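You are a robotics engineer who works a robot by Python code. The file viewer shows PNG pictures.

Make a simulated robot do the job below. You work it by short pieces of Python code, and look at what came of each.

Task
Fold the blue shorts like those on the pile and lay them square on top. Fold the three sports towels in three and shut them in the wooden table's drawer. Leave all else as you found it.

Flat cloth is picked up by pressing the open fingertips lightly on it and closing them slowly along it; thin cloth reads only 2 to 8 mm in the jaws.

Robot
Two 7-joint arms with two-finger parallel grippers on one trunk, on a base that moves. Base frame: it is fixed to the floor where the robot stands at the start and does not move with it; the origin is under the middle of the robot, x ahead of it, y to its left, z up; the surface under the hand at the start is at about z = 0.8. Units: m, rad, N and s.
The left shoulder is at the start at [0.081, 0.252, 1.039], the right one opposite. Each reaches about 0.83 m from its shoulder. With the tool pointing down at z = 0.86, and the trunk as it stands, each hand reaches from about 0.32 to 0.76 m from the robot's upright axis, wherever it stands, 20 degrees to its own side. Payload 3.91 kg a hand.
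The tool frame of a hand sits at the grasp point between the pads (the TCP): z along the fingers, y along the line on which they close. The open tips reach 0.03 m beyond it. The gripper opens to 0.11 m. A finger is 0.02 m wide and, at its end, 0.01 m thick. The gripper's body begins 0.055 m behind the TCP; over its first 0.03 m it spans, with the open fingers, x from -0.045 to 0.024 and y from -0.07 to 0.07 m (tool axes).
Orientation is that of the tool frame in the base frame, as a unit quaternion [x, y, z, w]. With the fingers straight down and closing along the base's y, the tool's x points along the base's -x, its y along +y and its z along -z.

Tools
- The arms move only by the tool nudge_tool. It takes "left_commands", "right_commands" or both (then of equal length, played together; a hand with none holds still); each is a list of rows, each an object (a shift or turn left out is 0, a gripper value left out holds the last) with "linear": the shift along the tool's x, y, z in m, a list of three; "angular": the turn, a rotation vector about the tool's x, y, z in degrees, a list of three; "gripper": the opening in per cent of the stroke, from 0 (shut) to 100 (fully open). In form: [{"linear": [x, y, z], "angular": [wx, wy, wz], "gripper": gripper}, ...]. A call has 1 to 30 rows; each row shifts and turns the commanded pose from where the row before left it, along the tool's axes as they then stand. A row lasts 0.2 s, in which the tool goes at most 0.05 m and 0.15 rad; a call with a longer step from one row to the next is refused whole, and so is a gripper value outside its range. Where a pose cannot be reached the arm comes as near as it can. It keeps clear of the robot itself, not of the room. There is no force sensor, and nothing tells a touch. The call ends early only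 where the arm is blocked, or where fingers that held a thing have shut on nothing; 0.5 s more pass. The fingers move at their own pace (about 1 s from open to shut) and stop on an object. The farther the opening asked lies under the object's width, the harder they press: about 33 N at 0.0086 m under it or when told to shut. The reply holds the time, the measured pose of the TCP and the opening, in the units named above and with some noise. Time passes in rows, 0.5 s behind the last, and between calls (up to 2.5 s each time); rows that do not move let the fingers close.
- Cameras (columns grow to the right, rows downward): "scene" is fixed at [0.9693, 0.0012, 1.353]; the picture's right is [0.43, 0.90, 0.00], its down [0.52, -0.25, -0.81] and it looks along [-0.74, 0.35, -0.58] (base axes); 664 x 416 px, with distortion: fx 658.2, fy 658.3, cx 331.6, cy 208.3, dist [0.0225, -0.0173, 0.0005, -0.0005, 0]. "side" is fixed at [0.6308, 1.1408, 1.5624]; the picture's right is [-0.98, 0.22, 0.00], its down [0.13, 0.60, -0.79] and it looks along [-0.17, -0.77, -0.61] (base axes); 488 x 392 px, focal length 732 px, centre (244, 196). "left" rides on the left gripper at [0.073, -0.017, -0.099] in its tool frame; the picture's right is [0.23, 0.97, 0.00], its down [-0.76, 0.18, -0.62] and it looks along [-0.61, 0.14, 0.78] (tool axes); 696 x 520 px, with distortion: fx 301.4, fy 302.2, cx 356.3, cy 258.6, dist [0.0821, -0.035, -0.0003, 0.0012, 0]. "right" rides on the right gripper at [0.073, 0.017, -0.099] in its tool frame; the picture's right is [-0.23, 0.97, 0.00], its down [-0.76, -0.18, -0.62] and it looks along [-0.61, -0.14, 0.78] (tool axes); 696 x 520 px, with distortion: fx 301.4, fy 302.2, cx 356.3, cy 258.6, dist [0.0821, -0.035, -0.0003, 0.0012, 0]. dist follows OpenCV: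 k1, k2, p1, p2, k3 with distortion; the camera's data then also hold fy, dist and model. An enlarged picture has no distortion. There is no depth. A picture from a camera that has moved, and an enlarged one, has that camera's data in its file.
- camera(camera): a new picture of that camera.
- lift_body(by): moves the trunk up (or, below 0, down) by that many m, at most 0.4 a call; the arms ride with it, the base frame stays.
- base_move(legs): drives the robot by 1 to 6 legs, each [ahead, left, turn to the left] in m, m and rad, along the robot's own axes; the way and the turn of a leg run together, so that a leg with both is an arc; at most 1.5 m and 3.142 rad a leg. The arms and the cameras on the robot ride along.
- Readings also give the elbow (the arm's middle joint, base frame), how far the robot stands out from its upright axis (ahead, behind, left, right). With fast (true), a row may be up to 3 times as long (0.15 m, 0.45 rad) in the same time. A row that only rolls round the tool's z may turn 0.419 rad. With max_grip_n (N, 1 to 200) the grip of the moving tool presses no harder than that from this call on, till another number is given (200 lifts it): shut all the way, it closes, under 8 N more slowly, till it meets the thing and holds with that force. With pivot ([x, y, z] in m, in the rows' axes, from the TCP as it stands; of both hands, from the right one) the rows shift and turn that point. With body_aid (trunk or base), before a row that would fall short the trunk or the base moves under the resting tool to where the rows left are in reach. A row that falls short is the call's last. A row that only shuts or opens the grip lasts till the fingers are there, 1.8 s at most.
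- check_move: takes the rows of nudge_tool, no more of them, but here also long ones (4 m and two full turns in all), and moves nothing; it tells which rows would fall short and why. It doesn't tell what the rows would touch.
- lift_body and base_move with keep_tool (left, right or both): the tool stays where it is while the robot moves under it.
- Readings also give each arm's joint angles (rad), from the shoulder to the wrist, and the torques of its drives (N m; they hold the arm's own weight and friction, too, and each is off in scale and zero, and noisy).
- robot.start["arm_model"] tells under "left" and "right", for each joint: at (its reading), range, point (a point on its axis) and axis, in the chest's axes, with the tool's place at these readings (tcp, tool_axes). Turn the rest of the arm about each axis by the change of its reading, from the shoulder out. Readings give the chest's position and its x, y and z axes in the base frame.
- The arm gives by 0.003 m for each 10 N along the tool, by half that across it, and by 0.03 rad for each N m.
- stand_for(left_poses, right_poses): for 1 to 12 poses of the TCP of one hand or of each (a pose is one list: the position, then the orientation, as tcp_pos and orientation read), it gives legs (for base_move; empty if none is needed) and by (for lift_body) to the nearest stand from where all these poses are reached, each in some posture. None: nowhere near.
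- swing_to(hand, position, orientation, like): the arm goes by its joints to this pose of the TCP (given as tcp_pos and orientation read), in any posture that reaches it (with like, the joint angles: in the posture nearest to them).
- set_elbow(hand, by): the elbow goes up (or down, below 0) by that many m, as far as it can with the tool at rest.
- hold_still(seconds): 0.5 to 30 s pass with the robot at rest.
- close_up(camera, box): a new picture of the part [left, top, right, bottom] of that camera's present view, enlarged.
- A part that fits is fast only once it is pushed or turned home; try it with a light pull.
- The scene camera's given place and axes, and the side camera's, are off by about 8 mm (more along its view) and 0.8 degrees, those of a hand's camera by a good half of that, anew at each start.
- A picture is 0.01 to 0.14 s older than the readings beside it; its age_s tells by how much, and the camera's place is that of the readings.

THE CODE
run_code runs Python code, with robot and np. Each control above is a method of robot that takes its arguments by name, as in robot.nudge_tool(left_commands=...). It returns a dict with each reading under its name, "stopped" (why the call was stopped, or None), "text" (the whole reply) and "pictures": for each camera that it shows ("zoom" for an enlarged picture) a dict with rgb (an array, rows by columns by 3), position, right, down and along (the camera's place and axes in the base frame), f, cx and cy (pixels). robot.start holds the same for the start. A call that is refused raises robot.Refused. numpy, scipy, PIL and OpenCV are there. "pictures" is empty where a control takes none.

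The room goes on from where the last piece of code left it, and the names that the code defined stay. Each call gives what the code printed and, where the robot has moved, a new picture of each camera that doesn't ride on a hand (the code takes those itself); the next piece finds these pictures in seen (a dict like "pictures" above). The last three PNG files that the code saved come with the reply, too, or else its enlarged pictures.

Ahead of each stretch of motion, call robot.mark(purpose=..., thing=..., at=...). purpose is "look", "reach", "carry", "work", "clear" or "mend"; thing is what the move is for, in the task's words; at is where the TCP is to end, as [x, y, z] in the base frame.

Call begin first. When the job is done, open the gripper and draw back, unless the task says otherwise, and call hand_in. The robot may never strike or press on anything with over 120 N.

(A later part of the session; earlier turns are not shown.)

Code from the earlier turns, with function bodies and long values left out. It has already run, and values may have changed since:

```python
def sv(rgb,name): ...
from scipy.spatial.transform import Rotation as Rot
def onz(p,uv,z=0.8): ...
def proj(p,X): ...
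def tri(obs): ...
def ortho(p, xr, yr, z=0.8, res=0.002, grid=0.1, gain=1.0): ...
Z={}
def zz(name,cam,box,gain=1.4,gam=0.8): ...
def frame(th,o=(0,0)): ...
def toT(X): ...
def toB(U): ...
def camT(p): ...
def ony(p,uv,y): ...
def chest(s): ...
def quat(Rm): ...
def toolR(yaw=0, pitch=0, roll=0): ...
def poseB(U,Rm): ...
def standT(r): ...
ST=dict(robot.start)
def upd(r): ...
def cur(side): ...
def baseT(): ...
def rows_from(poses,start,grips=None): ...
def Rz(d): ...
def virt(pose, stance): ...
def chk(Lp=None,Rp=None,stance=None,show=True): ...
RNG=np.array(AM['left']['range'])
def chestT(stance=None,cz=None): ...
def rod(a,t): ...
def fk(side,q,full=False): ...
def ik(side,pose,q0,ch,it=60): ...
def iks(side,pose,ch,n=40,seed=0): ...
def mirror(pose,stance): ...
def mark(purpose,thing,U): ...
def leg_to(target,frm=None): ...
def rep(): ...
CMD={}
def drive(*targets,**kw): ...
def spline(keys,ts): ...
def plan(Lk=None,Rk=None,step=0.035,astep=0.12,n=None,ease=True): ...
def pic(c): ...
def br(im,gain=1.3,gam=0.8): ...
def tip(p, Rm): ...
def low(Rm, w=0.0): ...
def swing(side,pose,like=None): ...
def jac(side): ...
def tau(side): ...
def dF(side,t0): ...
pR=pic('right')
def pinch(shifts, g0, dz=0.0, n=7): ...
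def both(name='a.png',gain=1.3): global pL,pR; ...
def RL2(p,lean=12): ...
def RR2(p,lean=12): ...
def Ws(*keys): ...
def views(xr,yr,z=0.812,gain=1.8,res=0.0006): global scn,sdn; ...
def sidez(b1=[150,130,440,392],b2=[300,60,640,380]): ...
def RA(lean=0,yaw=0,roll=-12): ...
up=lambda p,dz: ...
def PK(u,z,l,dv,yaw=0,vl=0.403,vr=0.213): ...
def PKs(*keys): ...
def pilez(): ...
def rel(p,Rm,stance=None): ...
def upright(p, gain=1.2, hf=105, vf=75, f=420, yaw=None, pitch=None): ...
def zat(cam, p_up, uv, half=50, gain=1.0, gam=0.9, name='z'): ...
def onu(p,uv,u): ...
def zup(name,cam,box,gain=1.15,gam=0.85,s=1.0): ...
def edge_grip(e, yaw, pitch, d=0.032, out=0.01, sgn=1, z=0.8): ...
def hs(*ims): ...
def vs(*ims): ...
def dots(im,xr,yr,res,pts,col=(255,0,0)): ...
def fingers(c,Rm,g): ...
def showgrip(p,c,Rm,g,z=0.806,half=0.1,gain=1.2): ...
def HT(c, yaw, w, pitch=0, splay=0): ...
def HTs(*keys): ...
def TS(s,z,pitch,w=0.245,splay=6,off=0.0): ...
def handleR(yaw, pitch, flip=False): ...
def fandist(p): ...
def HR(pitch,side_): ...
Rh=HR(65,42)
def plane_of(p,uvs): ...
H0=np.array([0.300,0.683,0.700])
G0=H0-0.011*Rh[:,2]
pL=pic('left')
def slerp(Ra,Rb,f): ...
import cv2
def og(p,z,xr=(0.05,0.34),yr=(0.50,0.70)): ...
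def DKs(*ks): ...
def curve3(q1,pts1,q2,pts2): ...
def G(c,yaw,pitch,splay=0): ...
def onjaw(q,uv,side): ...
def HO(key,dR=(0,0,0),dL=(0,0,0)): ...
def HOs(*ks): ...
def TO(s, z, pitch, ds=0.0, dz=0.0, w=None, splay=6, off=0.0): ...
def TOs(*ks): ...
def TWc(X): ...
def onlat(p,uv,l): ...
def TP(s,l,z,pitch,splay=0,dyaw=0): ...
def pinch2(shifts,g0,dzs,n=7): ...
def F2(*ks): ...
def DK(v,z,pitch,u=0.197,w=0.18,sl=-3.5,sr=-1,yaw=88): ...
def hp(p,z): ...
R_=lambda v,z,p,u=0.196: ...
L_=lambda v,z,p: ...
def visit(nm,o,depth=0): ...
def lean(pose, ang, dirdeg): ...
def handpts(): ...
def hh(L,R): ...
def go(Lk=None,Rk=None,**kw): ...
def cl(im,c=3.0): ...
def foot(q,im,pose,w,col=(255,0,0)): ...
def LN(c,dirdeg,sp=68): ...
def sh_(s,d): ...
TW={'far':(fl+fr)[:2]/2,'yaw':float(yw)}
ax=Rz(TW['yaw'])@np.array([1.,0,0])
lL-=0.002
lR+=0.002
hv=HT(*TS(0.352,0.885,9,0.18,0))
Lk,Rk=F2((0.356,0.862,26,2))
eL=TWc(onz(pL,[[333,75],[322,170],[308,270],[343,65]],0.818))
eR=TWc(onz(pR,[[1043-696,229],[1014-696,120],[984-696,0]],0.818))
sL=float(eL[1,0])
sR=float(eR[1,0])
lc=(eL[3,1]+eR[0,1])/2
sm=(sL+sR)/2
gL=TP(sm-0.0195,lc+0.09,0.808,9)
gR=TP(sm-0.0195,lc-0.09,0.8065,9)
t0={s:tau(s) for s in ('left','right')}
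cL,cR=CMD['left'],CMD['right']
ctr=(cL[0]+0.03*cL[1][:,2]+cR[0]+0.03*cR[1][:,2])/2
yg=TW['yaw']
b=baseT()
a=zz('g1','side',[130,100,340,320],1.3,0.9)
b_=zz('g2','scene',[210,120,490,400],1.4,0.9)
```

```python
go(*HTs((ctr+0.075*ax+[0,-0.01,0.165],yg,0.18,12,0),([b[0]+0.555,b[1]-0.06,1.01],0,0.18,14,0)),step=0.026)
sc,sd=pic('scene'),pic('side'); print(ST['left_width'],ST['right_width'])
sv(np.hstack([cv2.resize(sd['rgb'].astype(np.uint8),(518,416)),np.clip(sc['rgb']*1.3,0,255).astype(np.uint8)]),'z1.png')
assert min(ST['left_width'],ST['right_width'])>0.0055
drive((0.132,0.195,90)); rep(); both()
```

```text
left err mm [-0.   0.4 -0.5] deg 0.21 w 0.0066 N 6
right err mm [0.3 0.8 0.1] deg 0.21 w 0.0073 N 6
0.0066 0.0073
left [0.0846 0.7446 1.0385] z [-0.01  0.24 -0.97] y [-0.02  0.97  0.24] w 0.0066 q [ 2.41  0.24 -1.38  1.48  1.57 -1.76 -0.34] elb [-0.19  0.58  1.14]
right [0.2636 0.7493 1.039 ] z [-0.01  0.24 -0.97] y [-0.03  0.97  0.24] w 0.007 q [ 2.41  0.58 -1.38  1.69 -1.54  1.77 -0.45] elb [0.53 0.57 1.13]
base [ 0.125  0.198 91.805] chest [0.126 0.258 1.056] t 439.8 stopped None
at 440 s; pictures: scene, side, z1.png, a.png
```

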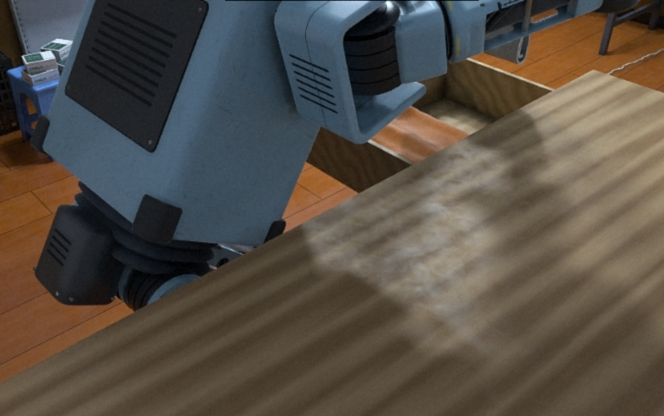

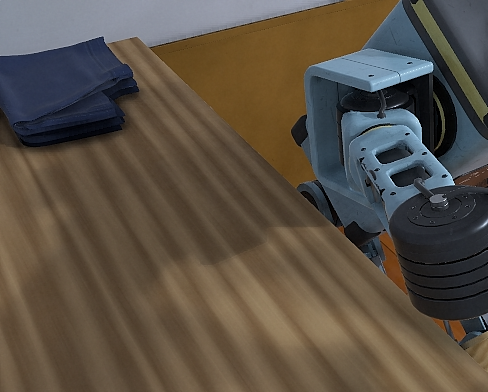

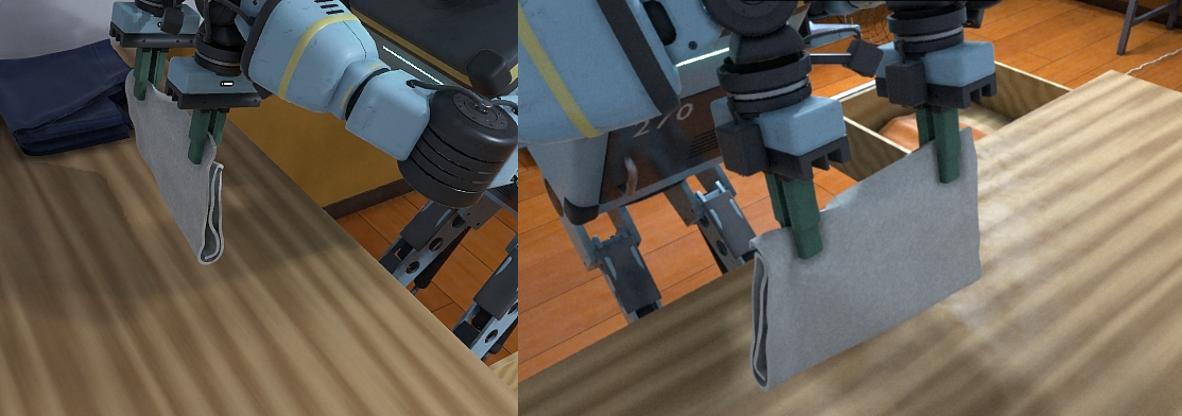

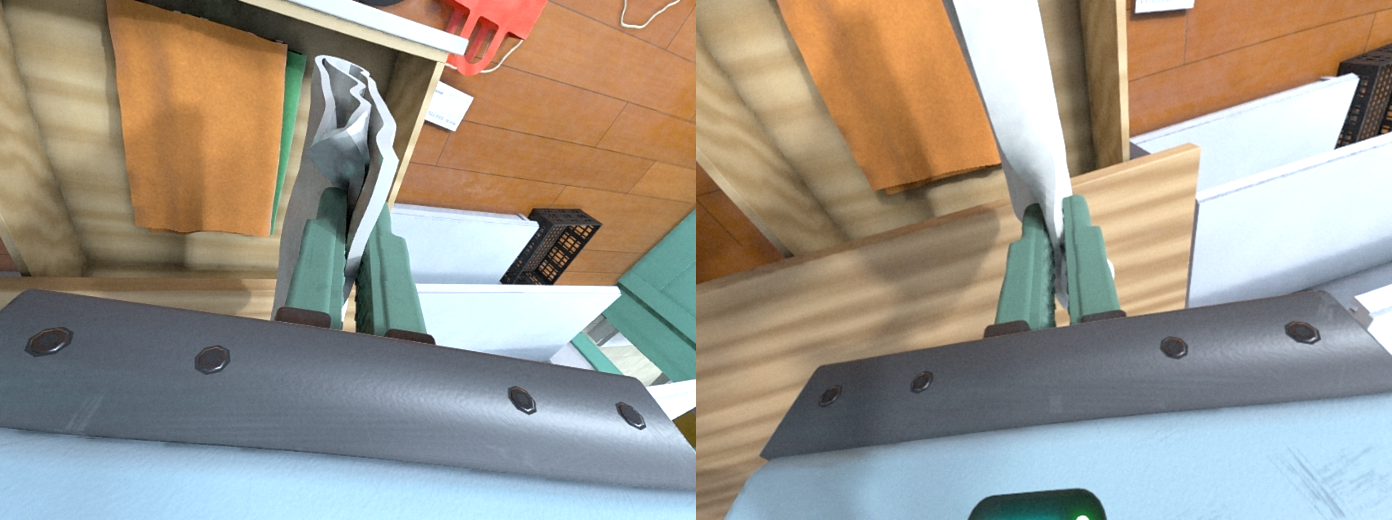

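```python
X,e=tri([(sd,[193,248]),(sc,[462,275])]); hang=1.01-X[2]; print(X,e,hang)
h=float(np.clip(hang,0.13,0.155)); keys=[(0.738,0.93,14)]
for th,p in ((84,14),(62,16),(42,20),(24,24),(9,27)):
    cv_=0.754-0.016*(84-th)/75; r=h-0.012-0.006*(84-th)/75
    keys.append((cv_-r*np.cos(np.radians(th)),0.704+r*np.sin(np.radians(th)),p))
print(np.round(keys,3))
def DK(v,z,pitch,u=0.197,w=0.18,sl=-2,sr=-1,yaw=88.5):
    L,_=HT([u,v,z],yaw,w,pitch,sl); _,R=HT([u,v,z],yaw,w,pitch,sr); return L,R
vE,zE,_=keys[-1]
go(*DKs(*keys,(vE-0.02,zE+0.006,26),(vE-0.036,zE+0.03,23)),dry=True)
go(*DKs(*keys),step=0.024)
rep(); both()
```

```text
[0.61622321 0.19617917 0.87046375] [0.0009343198486884052, 0.0009343198486883787] 0.13953624851964863
[[ 0.738  0.93  14.   ]
 [ 0.741  0.831 14.   ]
 [ 0.69   0.815 16.   ]
 [ 0.653  0.787 20.   ]
 [ 0.629  0.754 24.   ]
 [ 0.618  0.723 27.   ]]
CHECK 12 right hand would fall short: row 12 (row 12: joint 4 at its end (1 is at the shoulder); short by 0.015 m and 0.017 rad; the last pose is in reach with the trunk moved by 0.05 m; with body_aid the robot looks for a place from which the rows are in reach)
left err mm [-0.7 -0.1  0.5] deg 0.29 w 0.0066 N 16
right err mm [-0.7 -0.  -0.6] deg 0.17 w 0.007 N 16
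left [0.107  0.6066 0.7502] z [-0.02  0.45 -0.89] y [0.02 0.89 0.45] w 0.0066 q [ 2.    0.23 -1.83  2.12  0.84 -1.59  0.34] elb [-0.18  0.59  0.98]
right [0.2854 0.602  0.7491] z [ 0.03  0.45 -0.89] y [0.02 0.89 0.45] w 0.007 q [ 1.89  0.79 -1.78  2.43 -2.46  1.57  0.21] elb [0.58 0.54 0.97]
base [ 0.125  0.198 91.805] chest [0.126 0.259 1.051] t 443.5 stopped None
at 443 s; pictures: scene, side, a.png
```

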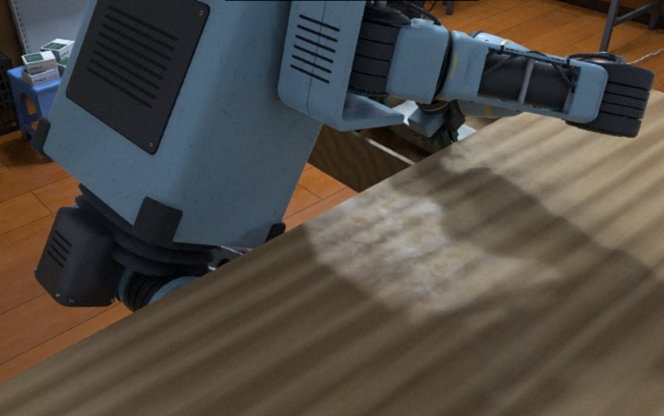

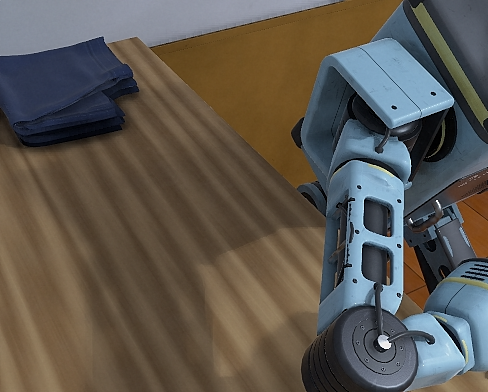

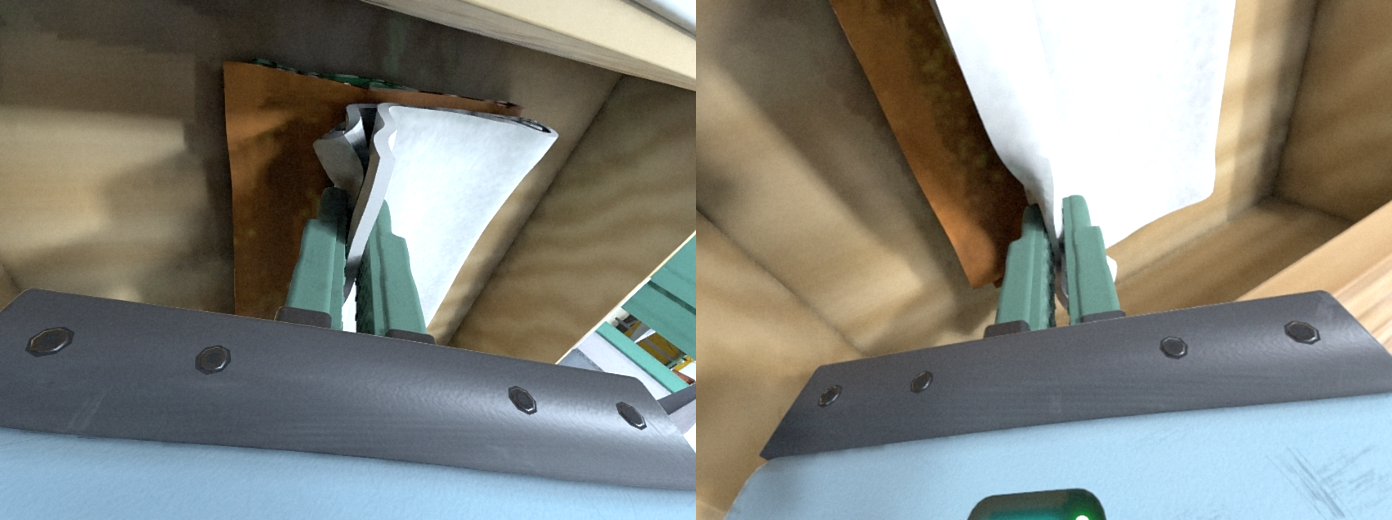

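```python
print(onz(pL,[[557,134],[430,320]],0.705).round(3),onz(pR,[[1213-696,193],[1235-696,0]],0.705).round(3))
mark('clear','white sports towel',[0.286,0.61,0.89])
go(*DKs((0.611,0.723,25),(0.601,0.725,22)),gl=[8,30,54],gr=[8,30,54],n=5)
both('a0.png')
```

```text
[[0.068 0.774 0.705]
 [0.25  0.747 0.705]] [[0.343 0.742 0.705]
 [0.236 0.743 0.705]]
left err mm [-0.7 -0.4  0.3] deg 0.21 w 0.0598 N 5
right err mm [-0.4  0.1 -0.2] deg 0.12 w 0.0598 N 5
at 445 s; pictures: scene, side, a0.png
```

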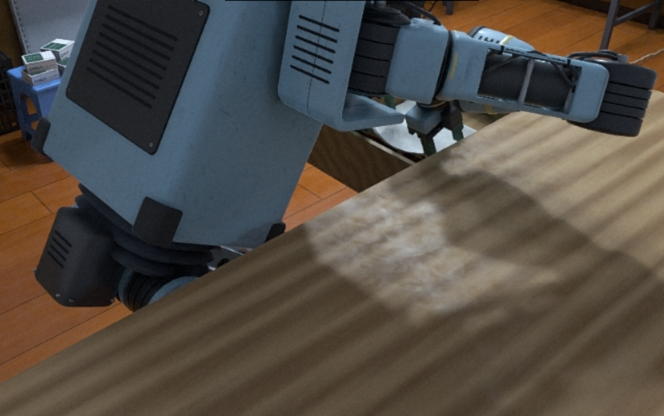

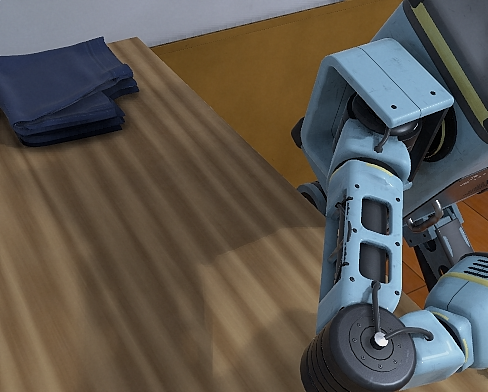

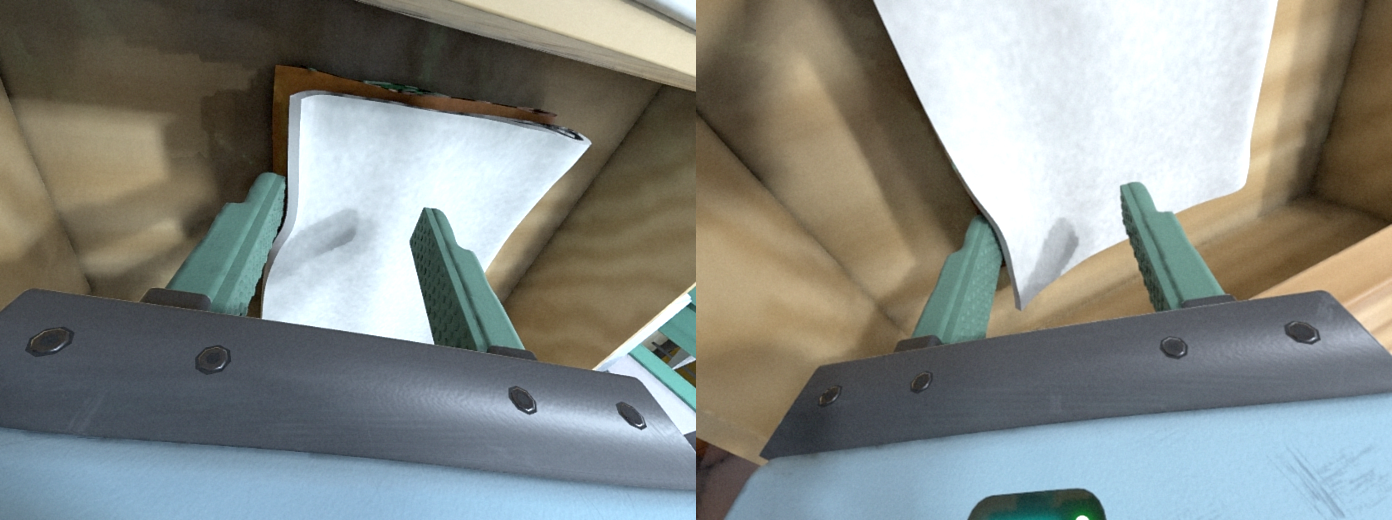

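```python
rep()
print(cur('left'),cur('right'))
print(H0,G0,Rh)
```

```text
left [0.1071 0.5917 0.7531] z [-0.02  0.38 -0.93] y [0.02 0.93 0.37] w 0.0598 q [ 1.99  0.23 -1.79  2.13  0.94 -1.59  0.32] elb [-0.19  0.59  0.98]
right [0.2858 0.5875 0.7526] z [ 0.03  0.38 -0.93] y [0.03 0.93 0.38] w 0.0598 q [ 1.89  0.79 -1.75  2.45 -2.35  1.57  0.2 ] elb [0.59 0.54 0.97]
base [ 0.125  0.198 91.805] chest [0.126 0.259 1.051] t 444.8 stopped None
(array([0.10708927, 0.59174664, 0.7531    ]), array([[-0.99946032,  0.024867  , -0.02146371],
       [ 0.01500062,  0.92680215,  0.37525026],
       [ 0.02922397,  0.37472578, -0.926675  ]])) (array([0.28576163, 0.58752336, 0.7526    ]), array([[-0.99927462,  0.02554825,  0.02824035],
       [ 0.03428731,  0.92628526,  0.37525991],
       [-0.01657139,  0.37595599, -0.92648933]]))
[0.3   0.683 0.7  ] [0.2925913  0.67563956 0.70345473] [[-0.60643828  0.42261826  0.67351794]
 [ 0.74314483  0.          0.66913061]
 [ 0.28278681  0.90630779 -0.31406657]]
at 445 s; pictures: none, as the robot has not moved
```

```python
Ls,Rs=DKs((0.588,0.735,18),(0.582,0.76,14),(0.595,0.80,11),(0.62,0.86,10))
mark('clear','white sports towel',Ls[-1][0])
go(Ls,Rs,step=0.028)
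rep()
both('a.png')
o=[ortho(p,(0.0,0.42),(0.44,0.92),z=0.705,res=0.001,grid=0.05,gain=1.1) for p in (pL,pR)]
sv(np.hstack(o),'b.png')
```

```text
left err mm [-0.3 -0.6 -0. ] deg 0.33 w 0.0598 N 6
right err mm [-0.3 -1.1 -1.2] deg 0.39 w 0.0598 N 6
left [0.1077 0.6166 0.8895] z [-0.03  0.18 -0.98] y [0.03 0.98 0.18] w 0.0598 q [ 2.18  0.26 -1.48  2.    1.46 -1.71  0.09] elb [-0.19  0.59  1.05]
right [0.286  0.6114 0.8883] z [ 0.02  0.17 -0.99] y [0.02 0.99 0.17] w 0.0598 q [ 2.17  0.8  -1.45  2.32 -1.65  1.67 -0.01] elb [0.59 0.54 1.05]
base [ 0.125  0.198 91.805] chest [0.126 0.259 1.05 ] t 447.1 stopped None
at 447 s; pictures: scene, side, a.png, b.png
```

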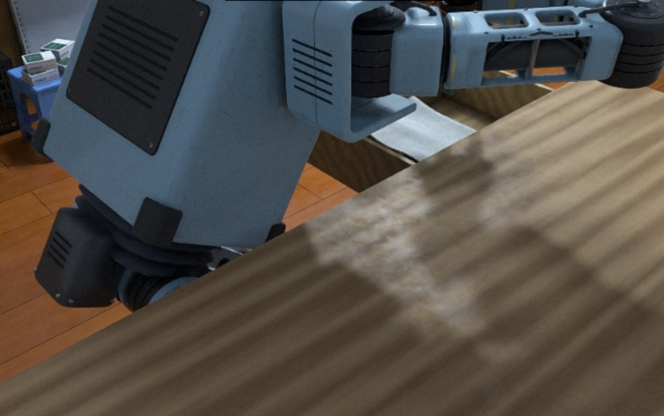

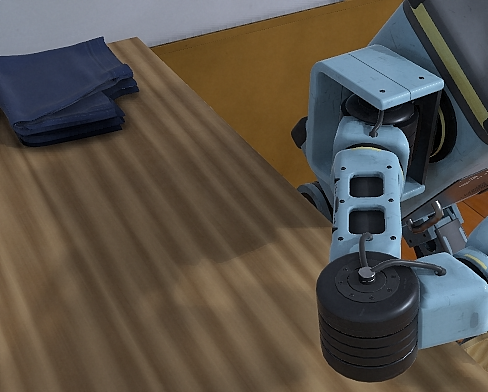

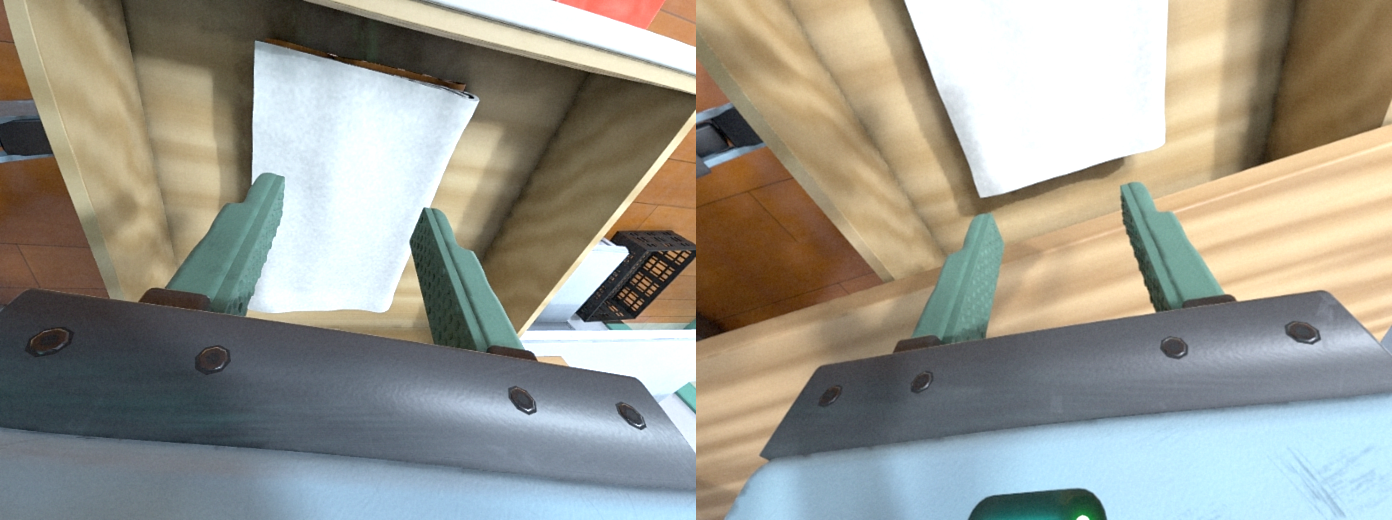

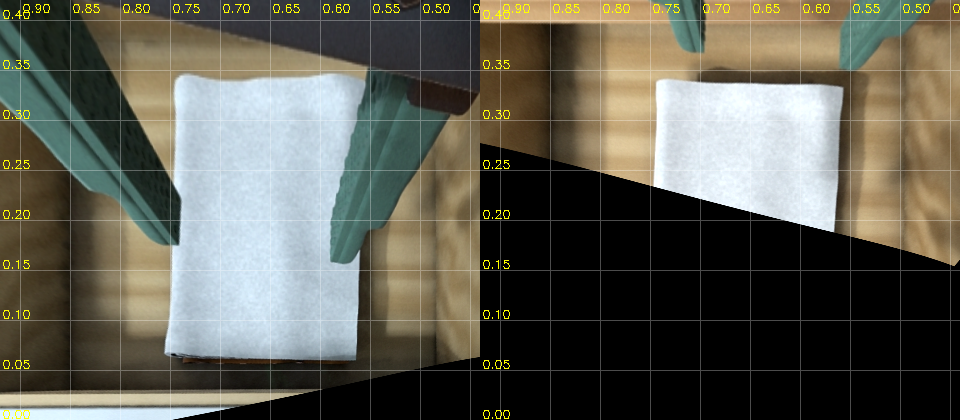

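```python
zz('a.png','left',[235,20,495,140],1.0,0.8)
zz('b.png','right',[250,80,490,220],1.0,0.8)
zz('c.png','scene',[360,70,520,180],1.2,0.8)
```

```text
at 447 s; pictures: 1036_zoom.png, 1037_zoom.png, 1038_zoom.png
```

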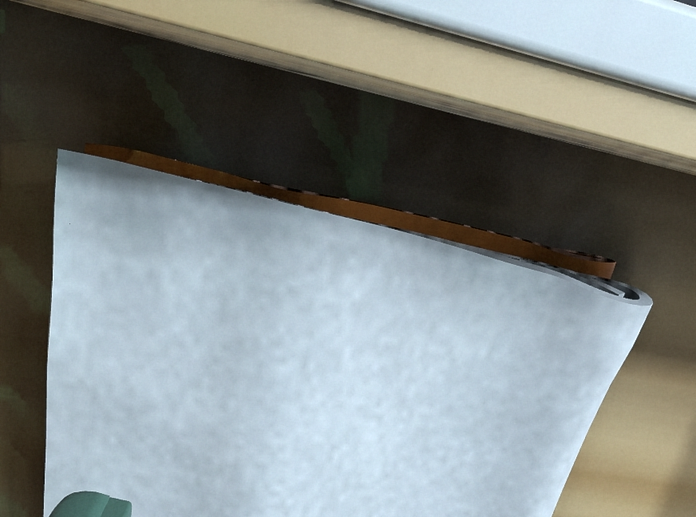

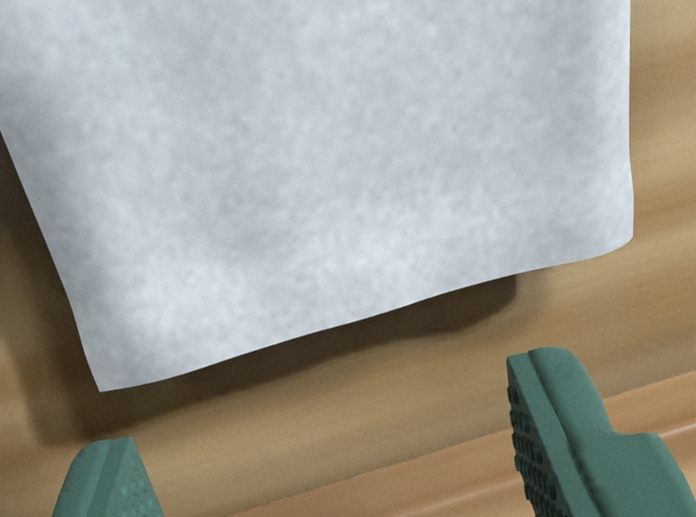

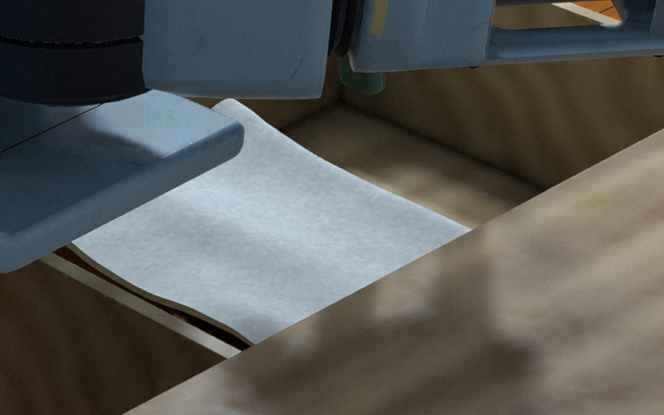

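```python
print(tri([(Z['a.png'],(652,299)),(Z['c.png'],(229,99))]))
print(tri([(pL,(389,309)),(Z['b.png'],(632,238))]))
print(tri([(pL,(250,311)),(Z['b.png'],(100,391))]))
# near edge seen from the scene camera, cut with the near edge line from the left camera
for z in (0.69,0.70,0.71,0.72,0.73):
    print(z, onz(Z['c.png'],[(75,241),(130,282),(190,308),(250,342)],z).round(3).tolist(), onz(pL,[(255,41),(252,130),(251,190)],z).round(3).tolist(), onz(pR,[(981-696,196),(935-696,75),(907-696,2)],z).round(3).tolist())
zz('c.png','scene',[370,120,430,170],1.6,0.7)
```

```text
(array([-0.1578785 ,  0.7364028 ,  0.71032011]), [0.001903056091889976, 0.001903056091890052])
(array([0.00602737, 0.59093508, 1.03006365]), [0.028326139840489754, 0.02832613984049002])
(array([0.01056968, 0.61778885, 1.01159378]), [0.03187470976987065, 0.03187470976987042])
0.69 [[-0.077, 0.589, 0.69], [-0.025, 0.595, 0.69], [0.012, 0.61, 0.69], [0.055, 0.62, 0.69]] [[0.062, 0.564, 0.69], [0.126, 0.561, 0.69], [0.184, 0.559, 0.69]] [[0.339, 0.556, 0.69], [0.232, 0.563, 0.69], [0.188, 0.565, 0.69]]
0.7 [[-0.061, 0.58, 0.7], [-0.01, 0.586, 0.7], [0.027, 0.6, 0.7], [0.069, 0.611, 0.7]] [[0.061, 0.565, 0.7], [0.123, 0.561, 0.7], [0.179, 0.56, 0.7]] [[0.334, 0.558, 0.7], [0.231, 0.564, 0.7], [0.189, 0.567, 0.7]]
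0.71 [[-0.045, 0.572, 0.71], [0.005, 0.577, 0.71], [0.041, 0.591, 0.71], [0.083, 0.601, 0.71]] [[0.06, 0.565, 0.71], [0.12, 0.562, 0.71], [0.174, 0.561, 0.71]] [[0.33, 0.56, 0.71], [0.231, 0.566, 0.71], [0.19, 0.569, 0.71]]
0.72 [[-0.03, 0.563, 0.72], [0.02, 0.568, 0.72], [0.056, 0.582, 0.72], [0.097, 0.592, 0.72]] [[0.06, 0.566, 0.72], [0.117, 0.563, 0.72], [0.169, 0.562, 0.72]] [[0.326, 0.562, 0.72], [0.23, 0.568, 0.72], [0.191, 0.57, 0.72]]
0.73 [[-0.014, 0.554, 0.73], [0.035, 0.559, 0.73], [0.07, 0.573, 0.73], [0.11, 0.583, 0.73]] [[0.059, 0.567, 0.73], [0.114, 0.564, 0.73], [0.164, 0.562, 0.73]] [[0.321, 0.564, 0.73], [0.229, 0.57, 0.73], [0.191, 0.572, 0.73]]
at 447 s; pictures: 1039_zoom.png
```

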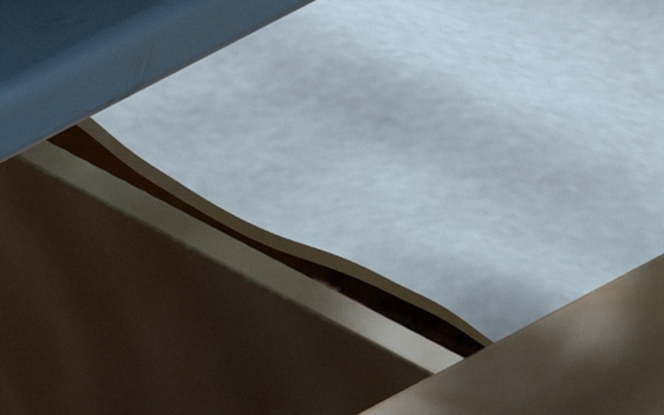

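```python
zz('c.png','scene',[360,70,520,180],1.2,0.8)
A,B,C=[camT(Z[k]) for k in ('a.png','b.png','c.png')]
print(tri([(A,(652,299)),(C,(229,99))]))
print(tri([(pL,(389,309)),(B,(632,238))]))
print(tri([(pL,(250,311)),(B,(100,391))]))
for z in (0.69,0.70,0.71,0.72,0.73):
    print(z, onz(C,[(75,241),(130,282),(190,308),(250,342)],z).round(3).tolist())
```

```text
(array([0.06432338, 0.7503847 , 0.71032011]), [0.00190305609189006, 0.0019030560918899607])
(array([0.3392878 , 0.74545308, 0.70515065]), [0.0012543918072472052, 0.0012543918072474858])
(array([0.32655024, 0.56036089, 0.72064482]), [0.0005696557649989463, 0.0005696557649990126])
0.69 [[0.099, 0.586, 0.69], [0.15, 0.576, 0.69], [0.19, 0.579, 0.69], [0.234, 0.577, 0.69]]
0.7 [[0.111, 0.573, 0.7], [0.162, 0.563, 0.7], [0.201, 0.566, 0.7], [0.245, 0.564, 0.7]]
0.71 [[0.124, 0.56, 0.71], [0.174, 0.55, 0.71], [0.212, 0.553, 0.71], [0.255, 0.551, 0.71]]
0.72 [[0.136, 0.547, 0.72], [0.185, 0.537, 0.72], [0.223, 0.54, 0.72], [0.265, 0.538, 0.72]]
0.73 [[0.149, 0.534, 0.73], [0.197, 0.524, 0.73], [0.235, 0.527, 0.73], [0.276, 0.525, 0.73]]
at 447 s; pictures: 1040_zoom.png
```

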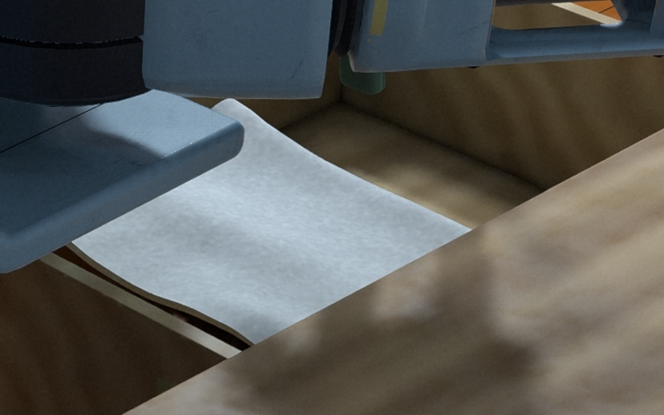

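```python
Go=G0-[0.338,0,0]
p0,R0=cur('left')
back=Go-0.05*Rh[:,2]+[-0.006,0.008,0.004]
path=[(np.array([0.02,0.635,0.905]),slerp(Rh,R0,0.6)),(np.array([-0.08,0.665,0.81]),slerp(Rh,R0,0.17)),(back,Rh),(Go,Rh)]+[(Go+[d,0,0],Rh) for d in (0.08,0.16,0.24,0.30,0.345)]
print(np.degrees(np.linalg.norm(Rot.from_matrix(R0.T@Rh).as_rotvec())))
chk(path,None)
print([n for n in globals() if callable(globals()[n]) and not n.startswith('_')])
```

```text
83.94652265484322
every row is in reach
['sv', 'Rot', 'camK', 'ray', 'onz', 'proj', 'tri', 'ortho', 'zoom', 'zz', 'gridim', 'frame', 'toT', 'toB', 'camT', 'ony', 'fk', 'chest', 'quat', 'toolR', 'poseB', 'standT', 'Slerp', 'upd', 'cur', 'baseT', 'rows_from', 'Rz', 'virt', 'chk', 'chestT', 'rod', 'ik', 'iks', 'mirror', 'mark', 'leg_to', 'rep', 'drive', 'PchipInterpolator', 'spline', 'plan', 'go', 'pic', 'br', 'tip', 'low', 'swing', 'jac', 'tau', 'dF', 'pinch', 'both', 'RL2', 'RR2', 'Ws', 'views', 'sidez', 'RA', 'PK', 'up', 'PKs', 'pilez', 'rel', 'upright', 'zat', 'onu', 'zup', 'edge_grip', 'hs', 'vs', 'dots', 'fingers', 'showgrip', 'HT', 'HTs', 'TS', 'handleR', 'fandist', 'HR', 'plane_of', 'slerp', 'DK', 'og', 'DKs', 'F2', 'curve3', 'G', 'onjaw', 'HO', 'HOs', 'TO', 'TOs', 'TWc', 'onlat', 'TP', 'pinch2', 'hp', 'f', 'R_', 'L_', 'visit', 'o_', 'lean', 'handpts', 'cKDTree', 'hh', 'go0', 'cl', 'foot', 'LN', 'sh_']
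at 447 s; pictures: scene, side
```

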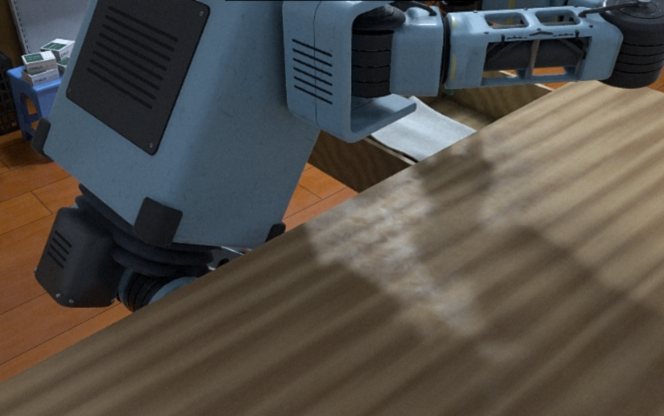

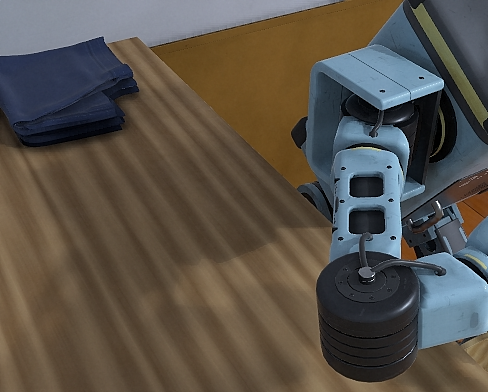

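```python
HP=handpts()
def boxd(P,lo,hi):
    return np.linalg.norm(np.maximum(np.maximum(np.array(lo)-P,P-np.array(hi)),0),axis=1)
Rp,RR=cur('right')
Rk=[(Rp+[0.04,-0.01,0.035],RR),(Rp+[0.08,-0.02,0.06],RR),(Rp+[0.10,-0.025,0.07],RR)]
out,_=plan(path[:3],Rk,0.035,0.12)
q=np.array(ST['left_joint angles']); ch=chestT()
for i,ps in enumerate(out['left']+path[3:]):
    q,e,pts=ik('left',ps,q,ch)
    W=HP@ps[1].T+ps[0]
    du=max(0,ps[0][0]-Go[0]) if i>=len(out['left']) else 0
    dfront=boxd(W,(0.0+du,0.445,0.62),(0.02+du,0.915,0.782)).min()
    print(i,ps[0].round(3),q.round(2),round(e,4),'elb',pts[3].round(2),'wr',pts[5].round(2),'front %.3f'%dfront,'fan %.2f'%min(fandist(w) for w in list(W[::20])+[pts[3],pts[5]]))
print(RNG.T)
print(ST['stands out'])
```

```text
0 [0.097 0.619 0.895] [ 2.19  0.31 -1.47  2.05  1.42 -1.69  0.06] 0.0 elb [-0.21  0.59  1.05] wr [0.1  0.58 1.08] front 0.098 fan 0.20
1 [0.078 0.622 0.901] [ 2.2   0.39 -1.47  2.16  1.34 -1.65 -0.01] 0.0 elb [-0.24  0.58  1.06] wr [0.07 0.56 1.08] front 0.089 fan 0.21
2 [0.059 0.626 0.904] [ 2.2   0.48 -1.48  2.25  1.25 -1.61 -0.09] 0.0 elb [-0.26  0.57  1.06] wr [0.04 0.55 1.08] front 0.081 fan 0.22
3 [0.04  0.63  0.905] [ 2.19  0.59 -1.49  2.34  1.14 -1.54 -0.17] 0.0 elb [-0.3   0.56  1.05] wr [0.01 0.54 1.07] front 0.077 fan 0.23
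4 [0.02  0.635 0.905] [ 2.17  0.7  -1.51  2.41  1.03 -1.46 -0.27] 0.0 elb [-0.33  0.53  1.04] wr [-0.02  0.53  1.06] front 0.075 fan 0.21
5 [-0.002  0.641  0.899] [ 2.13  0.84 -1.53  2.47  0.91 -1.33 -0.39] 0.0001 elb [-0.36  0.5   1.03] wr [-0.05  0.53  1.04] front 0.068 fan 0.19
6 [-0.028  0.649  0.884] [ 2.06  0.99 -1.57  2.48  0.76 -1.14 -0.53] 0.0015 elb [-0.39  0.47  1.02] wr [-0.09  0.53  1.01] front 0.057 fan 0.16
7 [-0.052  0.657  0.861] [ 1.97  1.13 -1.61  2.47  0.59 -0.92 -0.64] 0.0 elb [-0.42  0.42  1.01] wr [-0.13  0.53  0.98] front 0.057 fan 0.14
8 [-0.071  0.663  0.835] [ 1.87  1.22 -1.65  2.41  0.41 -0.68 -0.69] 0.0001 elb [-0.43  0.39  1.  ] wr [-0.16  0.53  0.94] front 0.060 fan 0.12
9 [-0.08   0.665  0.808] [ 1.73  1.25 -1.64  2.34  0.17 -0.48 -0.65] 0.0002 elb [-0.44  0.38  0.98] wr [-0.18  0.53  0.9 ] front 0.055 fan 0.12
10 [-0.083  0.661  0.776] [ 1.52  1.25 -1.55  2.25 -0.16 -0.33 -0.5 ] 0.0003 elb [-0.44  0.37  0.96] wr [-0.2   0.53  0.85] front 0.044 fan 0.12
11 [-0.085  0.655  0.742] [ 1.21  1.21 -1.32  2.16 -0.55 -0.2  -0.3 ] 0.0 elb [-0.43  0.35  0.93] wr [-0.21  0.53  0.81] front 0.042 fan 0.14
12 [-0.085  0.65   0.723] [ 0.99  1.17 -1.11  2.1  -0.76 -0.12 -0.2 ] 0.0003 elb [-0.42  0.33  0.9 ] wr [-0.21  0.52  0.78] front 0.042 fan 0.15
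13 [-0.045  0.676  0.703] [ 1.17  1.03 -1.31  2.   -0.69 -0.19 -0.26] 0.0 elb [-0.4   0.37  0.88] wr [-0.17  0.55  0.76] front 0.002 fan 0.14
14 [0.035 0.676 0.703] [ 1.37  0.84 -1.55  2.01 -0.57 -0.43 -0.34] 0.0 elb [-0.36  0.43  0.87] wr [-0.09  0.55  0.76] front 0.002 fan 0.18
15 [0.115 0.676 0.703] [ 1.42  0.62 -1.63  1.95 -0.47 -0.6  -0.42] 0.0 elb [-0.3   0.47  0.84] wr [-0.01  0.55  0.76] front 0.002 fan 0.24
16 [0.195 0.676 0.703] [ 1.44  0.39 -1.65  1.83 -0.41 -0.71 -0.46] 0.0002 elb [-0.23  0.5   0.83] wr [0.07 0.55 0.76] front 0.002 fan 0.28
17 [0.255 0.676 0.703] [ 1.44  0.21 -1.65  1.7  -0.39 -0.75 -0.48] 0.0001 elb [-0.18  0.51  0.82] wr [0.13 0.55 0.76] front 0.002 fan 0.27
18 [0.3   0.676 0.703] [ 1.44  0.08 -1.65  1.58 -0.37 -0.76 -0.49] 0.0 elb [-0.13  0.52  0.82] wr [0.17 0.55 0.76] front 0.002 fan 0.28
[[-1.15192 -0.40143 -2.56563  0.03491 -2.86234 -2.00713 -3.00197]
 [ 2.96706  2.56563  2.56563  2.51327  2.86234  2.00713  3.00197]]
[0.47, 0.32, 0.37, 0.54]
at 447 s; pictures: none, as the robot has not moved
```

```python
path=[(np.array([0.02,0.65,0.905]),slerp(Rh,R0,0.6)),(np.array([-0.082,0.675,0.81]),slerp(Rh,R0,0.17)),(back,Rh)]
print([round(hh((Go+[d,0,0],Rh),cur('right')),3) for d in (0.2,0.26,0.3,0.345)])
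mark('reach',"wooden table's drawer handle",Go)
go(path,None,gl=[54,40,32,32])
rep()
pL=pic('left')
im=br(pL['rgb'],1.2).copy()
Hc=H0-[0.338,0,0]
for d in (-0.06,-0.03,0,0.03,0.06):
    x,y=proj(pL,np.array([Hc+[0,d,0]]))[0]; cv2.circle(im,(int(x),int(y)),3,(255,0,0),-1)
sv(im,'a.png')
```

```text
[0.142, 0.1, 0.078, 0.062]
left err mm [-1.2  0.   0.7] deg 0.35 w 0.0367 N 13
left [-0.0863  0.6502  0.7239] z [ 0.67  0.67 -0.32] y [0.42 0.01 0.91] w 0.0367 q [ 0.99  1.17 -1.11  2.1  -0.73 -0.11 -0.22] elb [-0.42  0.33  0.9 ]
right [0.2862 0.6115 0.8886] z [ 0.02  0.17 -0.98] y [0.02 0.98 0.17] w 0.0598 q [ 2.17  0.8  -1.45  2.32 -1.65  1.67 -0.01] elb [0.59 0.54 1.05]
base [ 0.125  0.198 91.805] chest [0.126 0.259 1.049] t 450.2 stopped None
at 450 s; pictures: scene, side, a.png
```

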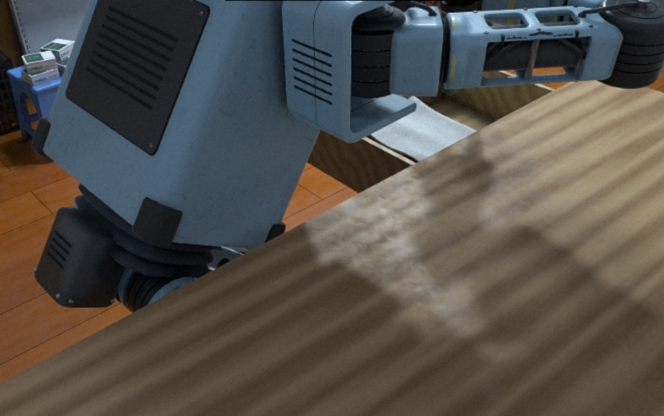

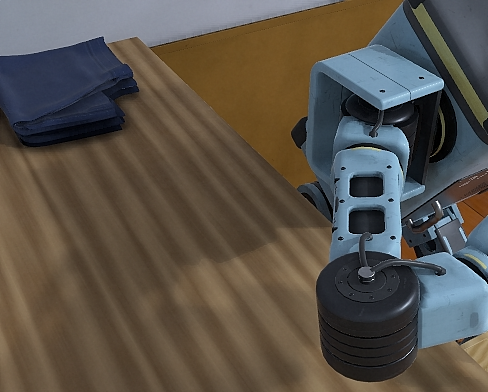

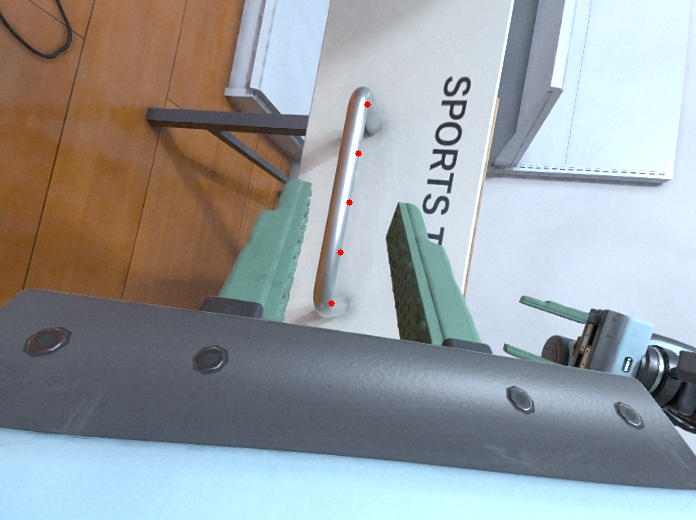

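```python
print(onu(pL,[(349,153),(340,202),(331,252)],Hc[0]).round(4))
Go2=Go+[0.0,0,-0.004]
go([(Go2,Rh)],None,step=0.02)
t0={'left':tau('left')}
r=upd(robot.nudge_tool(left_commands=[{'gripper':0}]))
rep(); print(dF('left',t0['left']).round(1))
pL=pic('left'); sv(br(pL['rgb'],1.2),'a.png')
```

```text
[[-0.038   0.713   0.694 ]
 [-0.038   0.683   0.6939]
 [-0.038   0.6526  0.6939]]
left err mm [-1.   0.6  0.2] deg 0.22 w 0.0367 N 3
left [-0.0454  0.6763  0.7015] z [ 0.68  0.67 -0.31] y [ 0.42 -0.    0.91] w 0.0115 q [ 1.15  1.02 -1.28  2.   -0.66 -0.18 -0.3 ] elb [-0.4   0.37  0.87]
right [0.2863 0.6114 0.8884] z [ 0.02  0.17 -0.99] y [0.02 0.98 0.17] w 0.0598 q [ 2.17  0.8  -1.45  2.32 -1.65  1.67 -0.01] elb [0.59 0.54 1.05]
base [ 0.125  0.198 91.805] chest [0.126 0.259 1.049] t 452.2 stopped None
[ 0.4 -0.8  4.3]
at 452 s; pictures: scene, side, a.png
```

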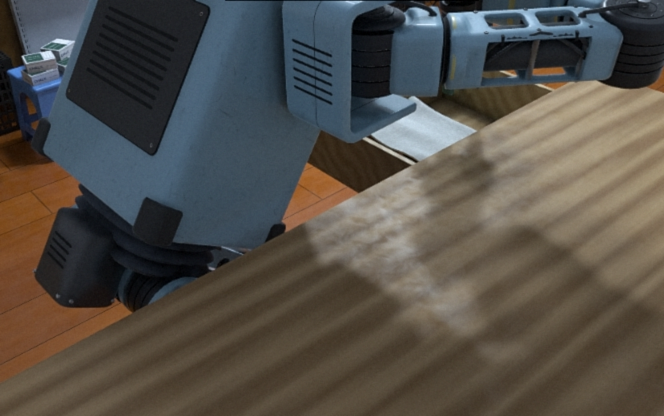

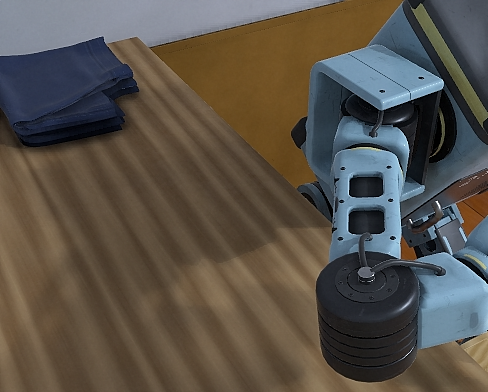

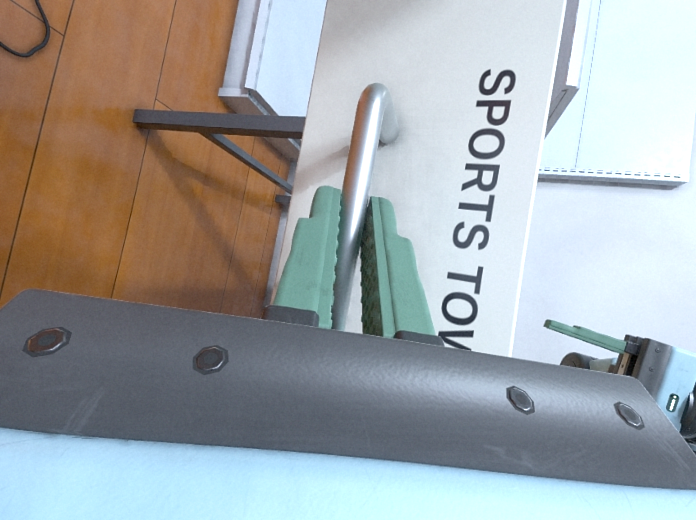

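```python
G1=Go2+[0.305,0,0.002]
mark('work',"wooden table's drawer",Go2+[0.34,0,0.002])
go([(G1,Rh)],None,step=0.024)
rep()
both('a.png',1.1)
```

```text
left err mm [-4.5  1.6 -1.3] deg 1.05 w 0.0115 N 13
left [0.255  0.6772 0.7002] z [ 0.66  0.68 -0.32] y [0.43 0.   0.9 ] w 0.0115 q [ 1.38  0.21 -1.59  1.69 -0.38 -0.74 -0.56] elb [-0.17  0.5   0.8 ]
right [0.2858 0.6119 0.8884] z [ 0.02  0.17 -0.99] y [0.02 0.99 0.17] w 0.0598 q [ 2.17  0.8  -1.45  2.32 -1.65  1.67 -0.01] elb [0.59 0.54 1.05]
base [ 0.125  0.198 91.805] chest [0.126 0.26  1.05 ] t 455.2 stopped None
at 455 s; pictures: scene, side, a.png
```

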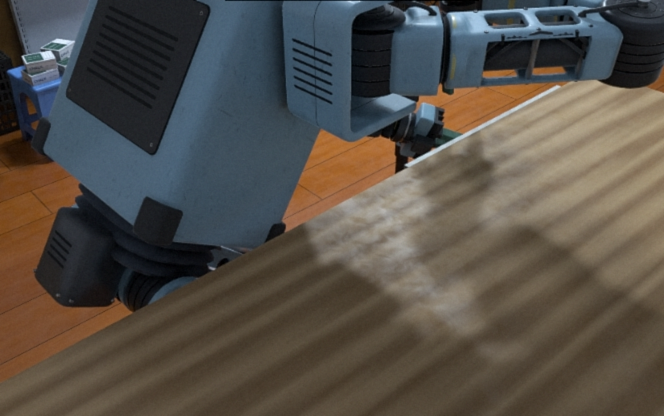

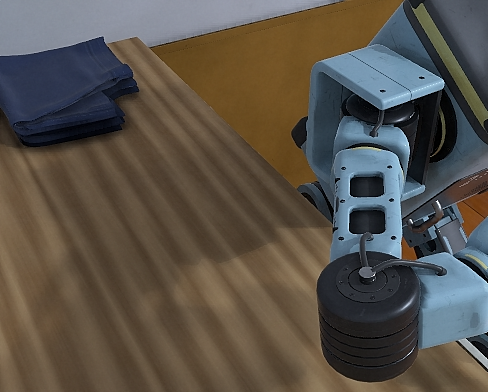

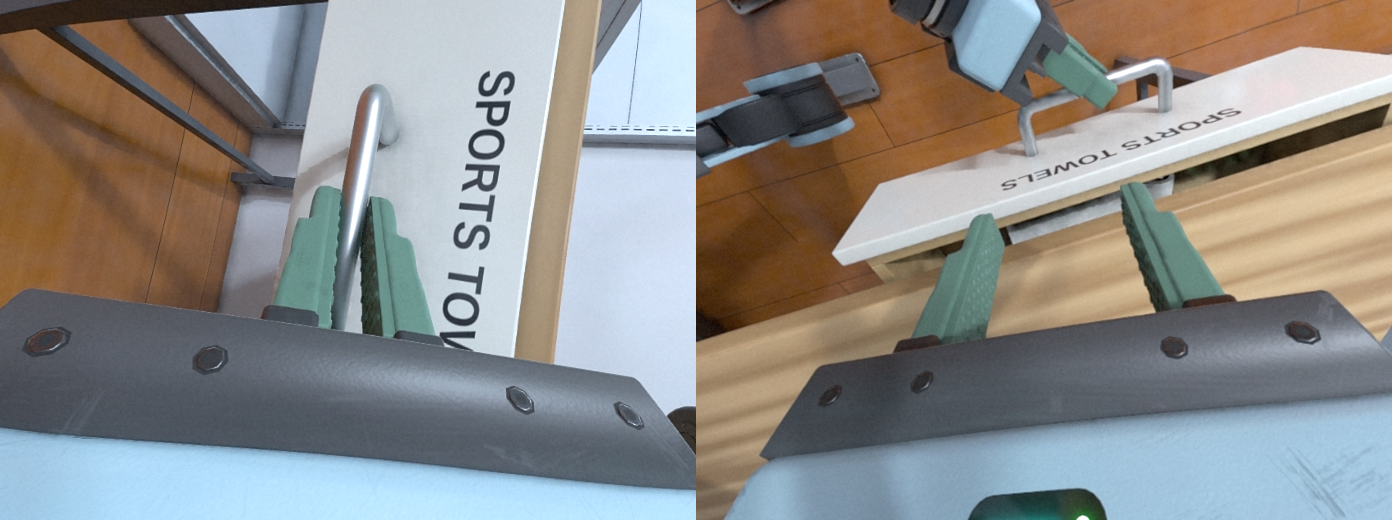

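```python
print(onz(pR,[(833-696,253),(1000-696,204),(1200-696,135),(1390-696,71)],0.777).round(3))
t1={'left':tau('left')}
Gc=G1.copy(); Gc[0]=0.299
go([(Gc,Rh)],None,step=0.01)
rep(); print(dF('left',t1['left']).round(1))
both('a.png',1.1)
```

```text
[[0.309 0.455 0.777]
 [0.312 0.584 0.777]
 [0.309 0.737 0.777]
 [0.309 0.873 0.777]]
left err mm [-4.9  1.5 -1.7] deg 0.95 w 0.0115 N 4
left [0.2941 0.6771 0.6998] z [ 0.66  0.68 -0.32] y [0.43 0.   0.9 ] w 0.0115 q [ 1.37  0.09 -1.59  1.58 -0.38 -0.75 -0.57] elb [-0.13  0.5   0.8 ]
right [0.2858 0.6118 0.8884] z [ 0.02  0.17 -0.99] y [0.02 0.98 0.17] w 0.0598 q [ 2.17  0.8  -1.45  2.32 -1.65  1.67 -0.01] elb [0.59 0.54 1.05]
base [ 0.125  0.198 91.805] chest [0.126 0.26  1.05 ] t 456.3 stopped None
[-3.3 -0.4 -0.1]
at 456 s; pictures: scene, side, a.png
```

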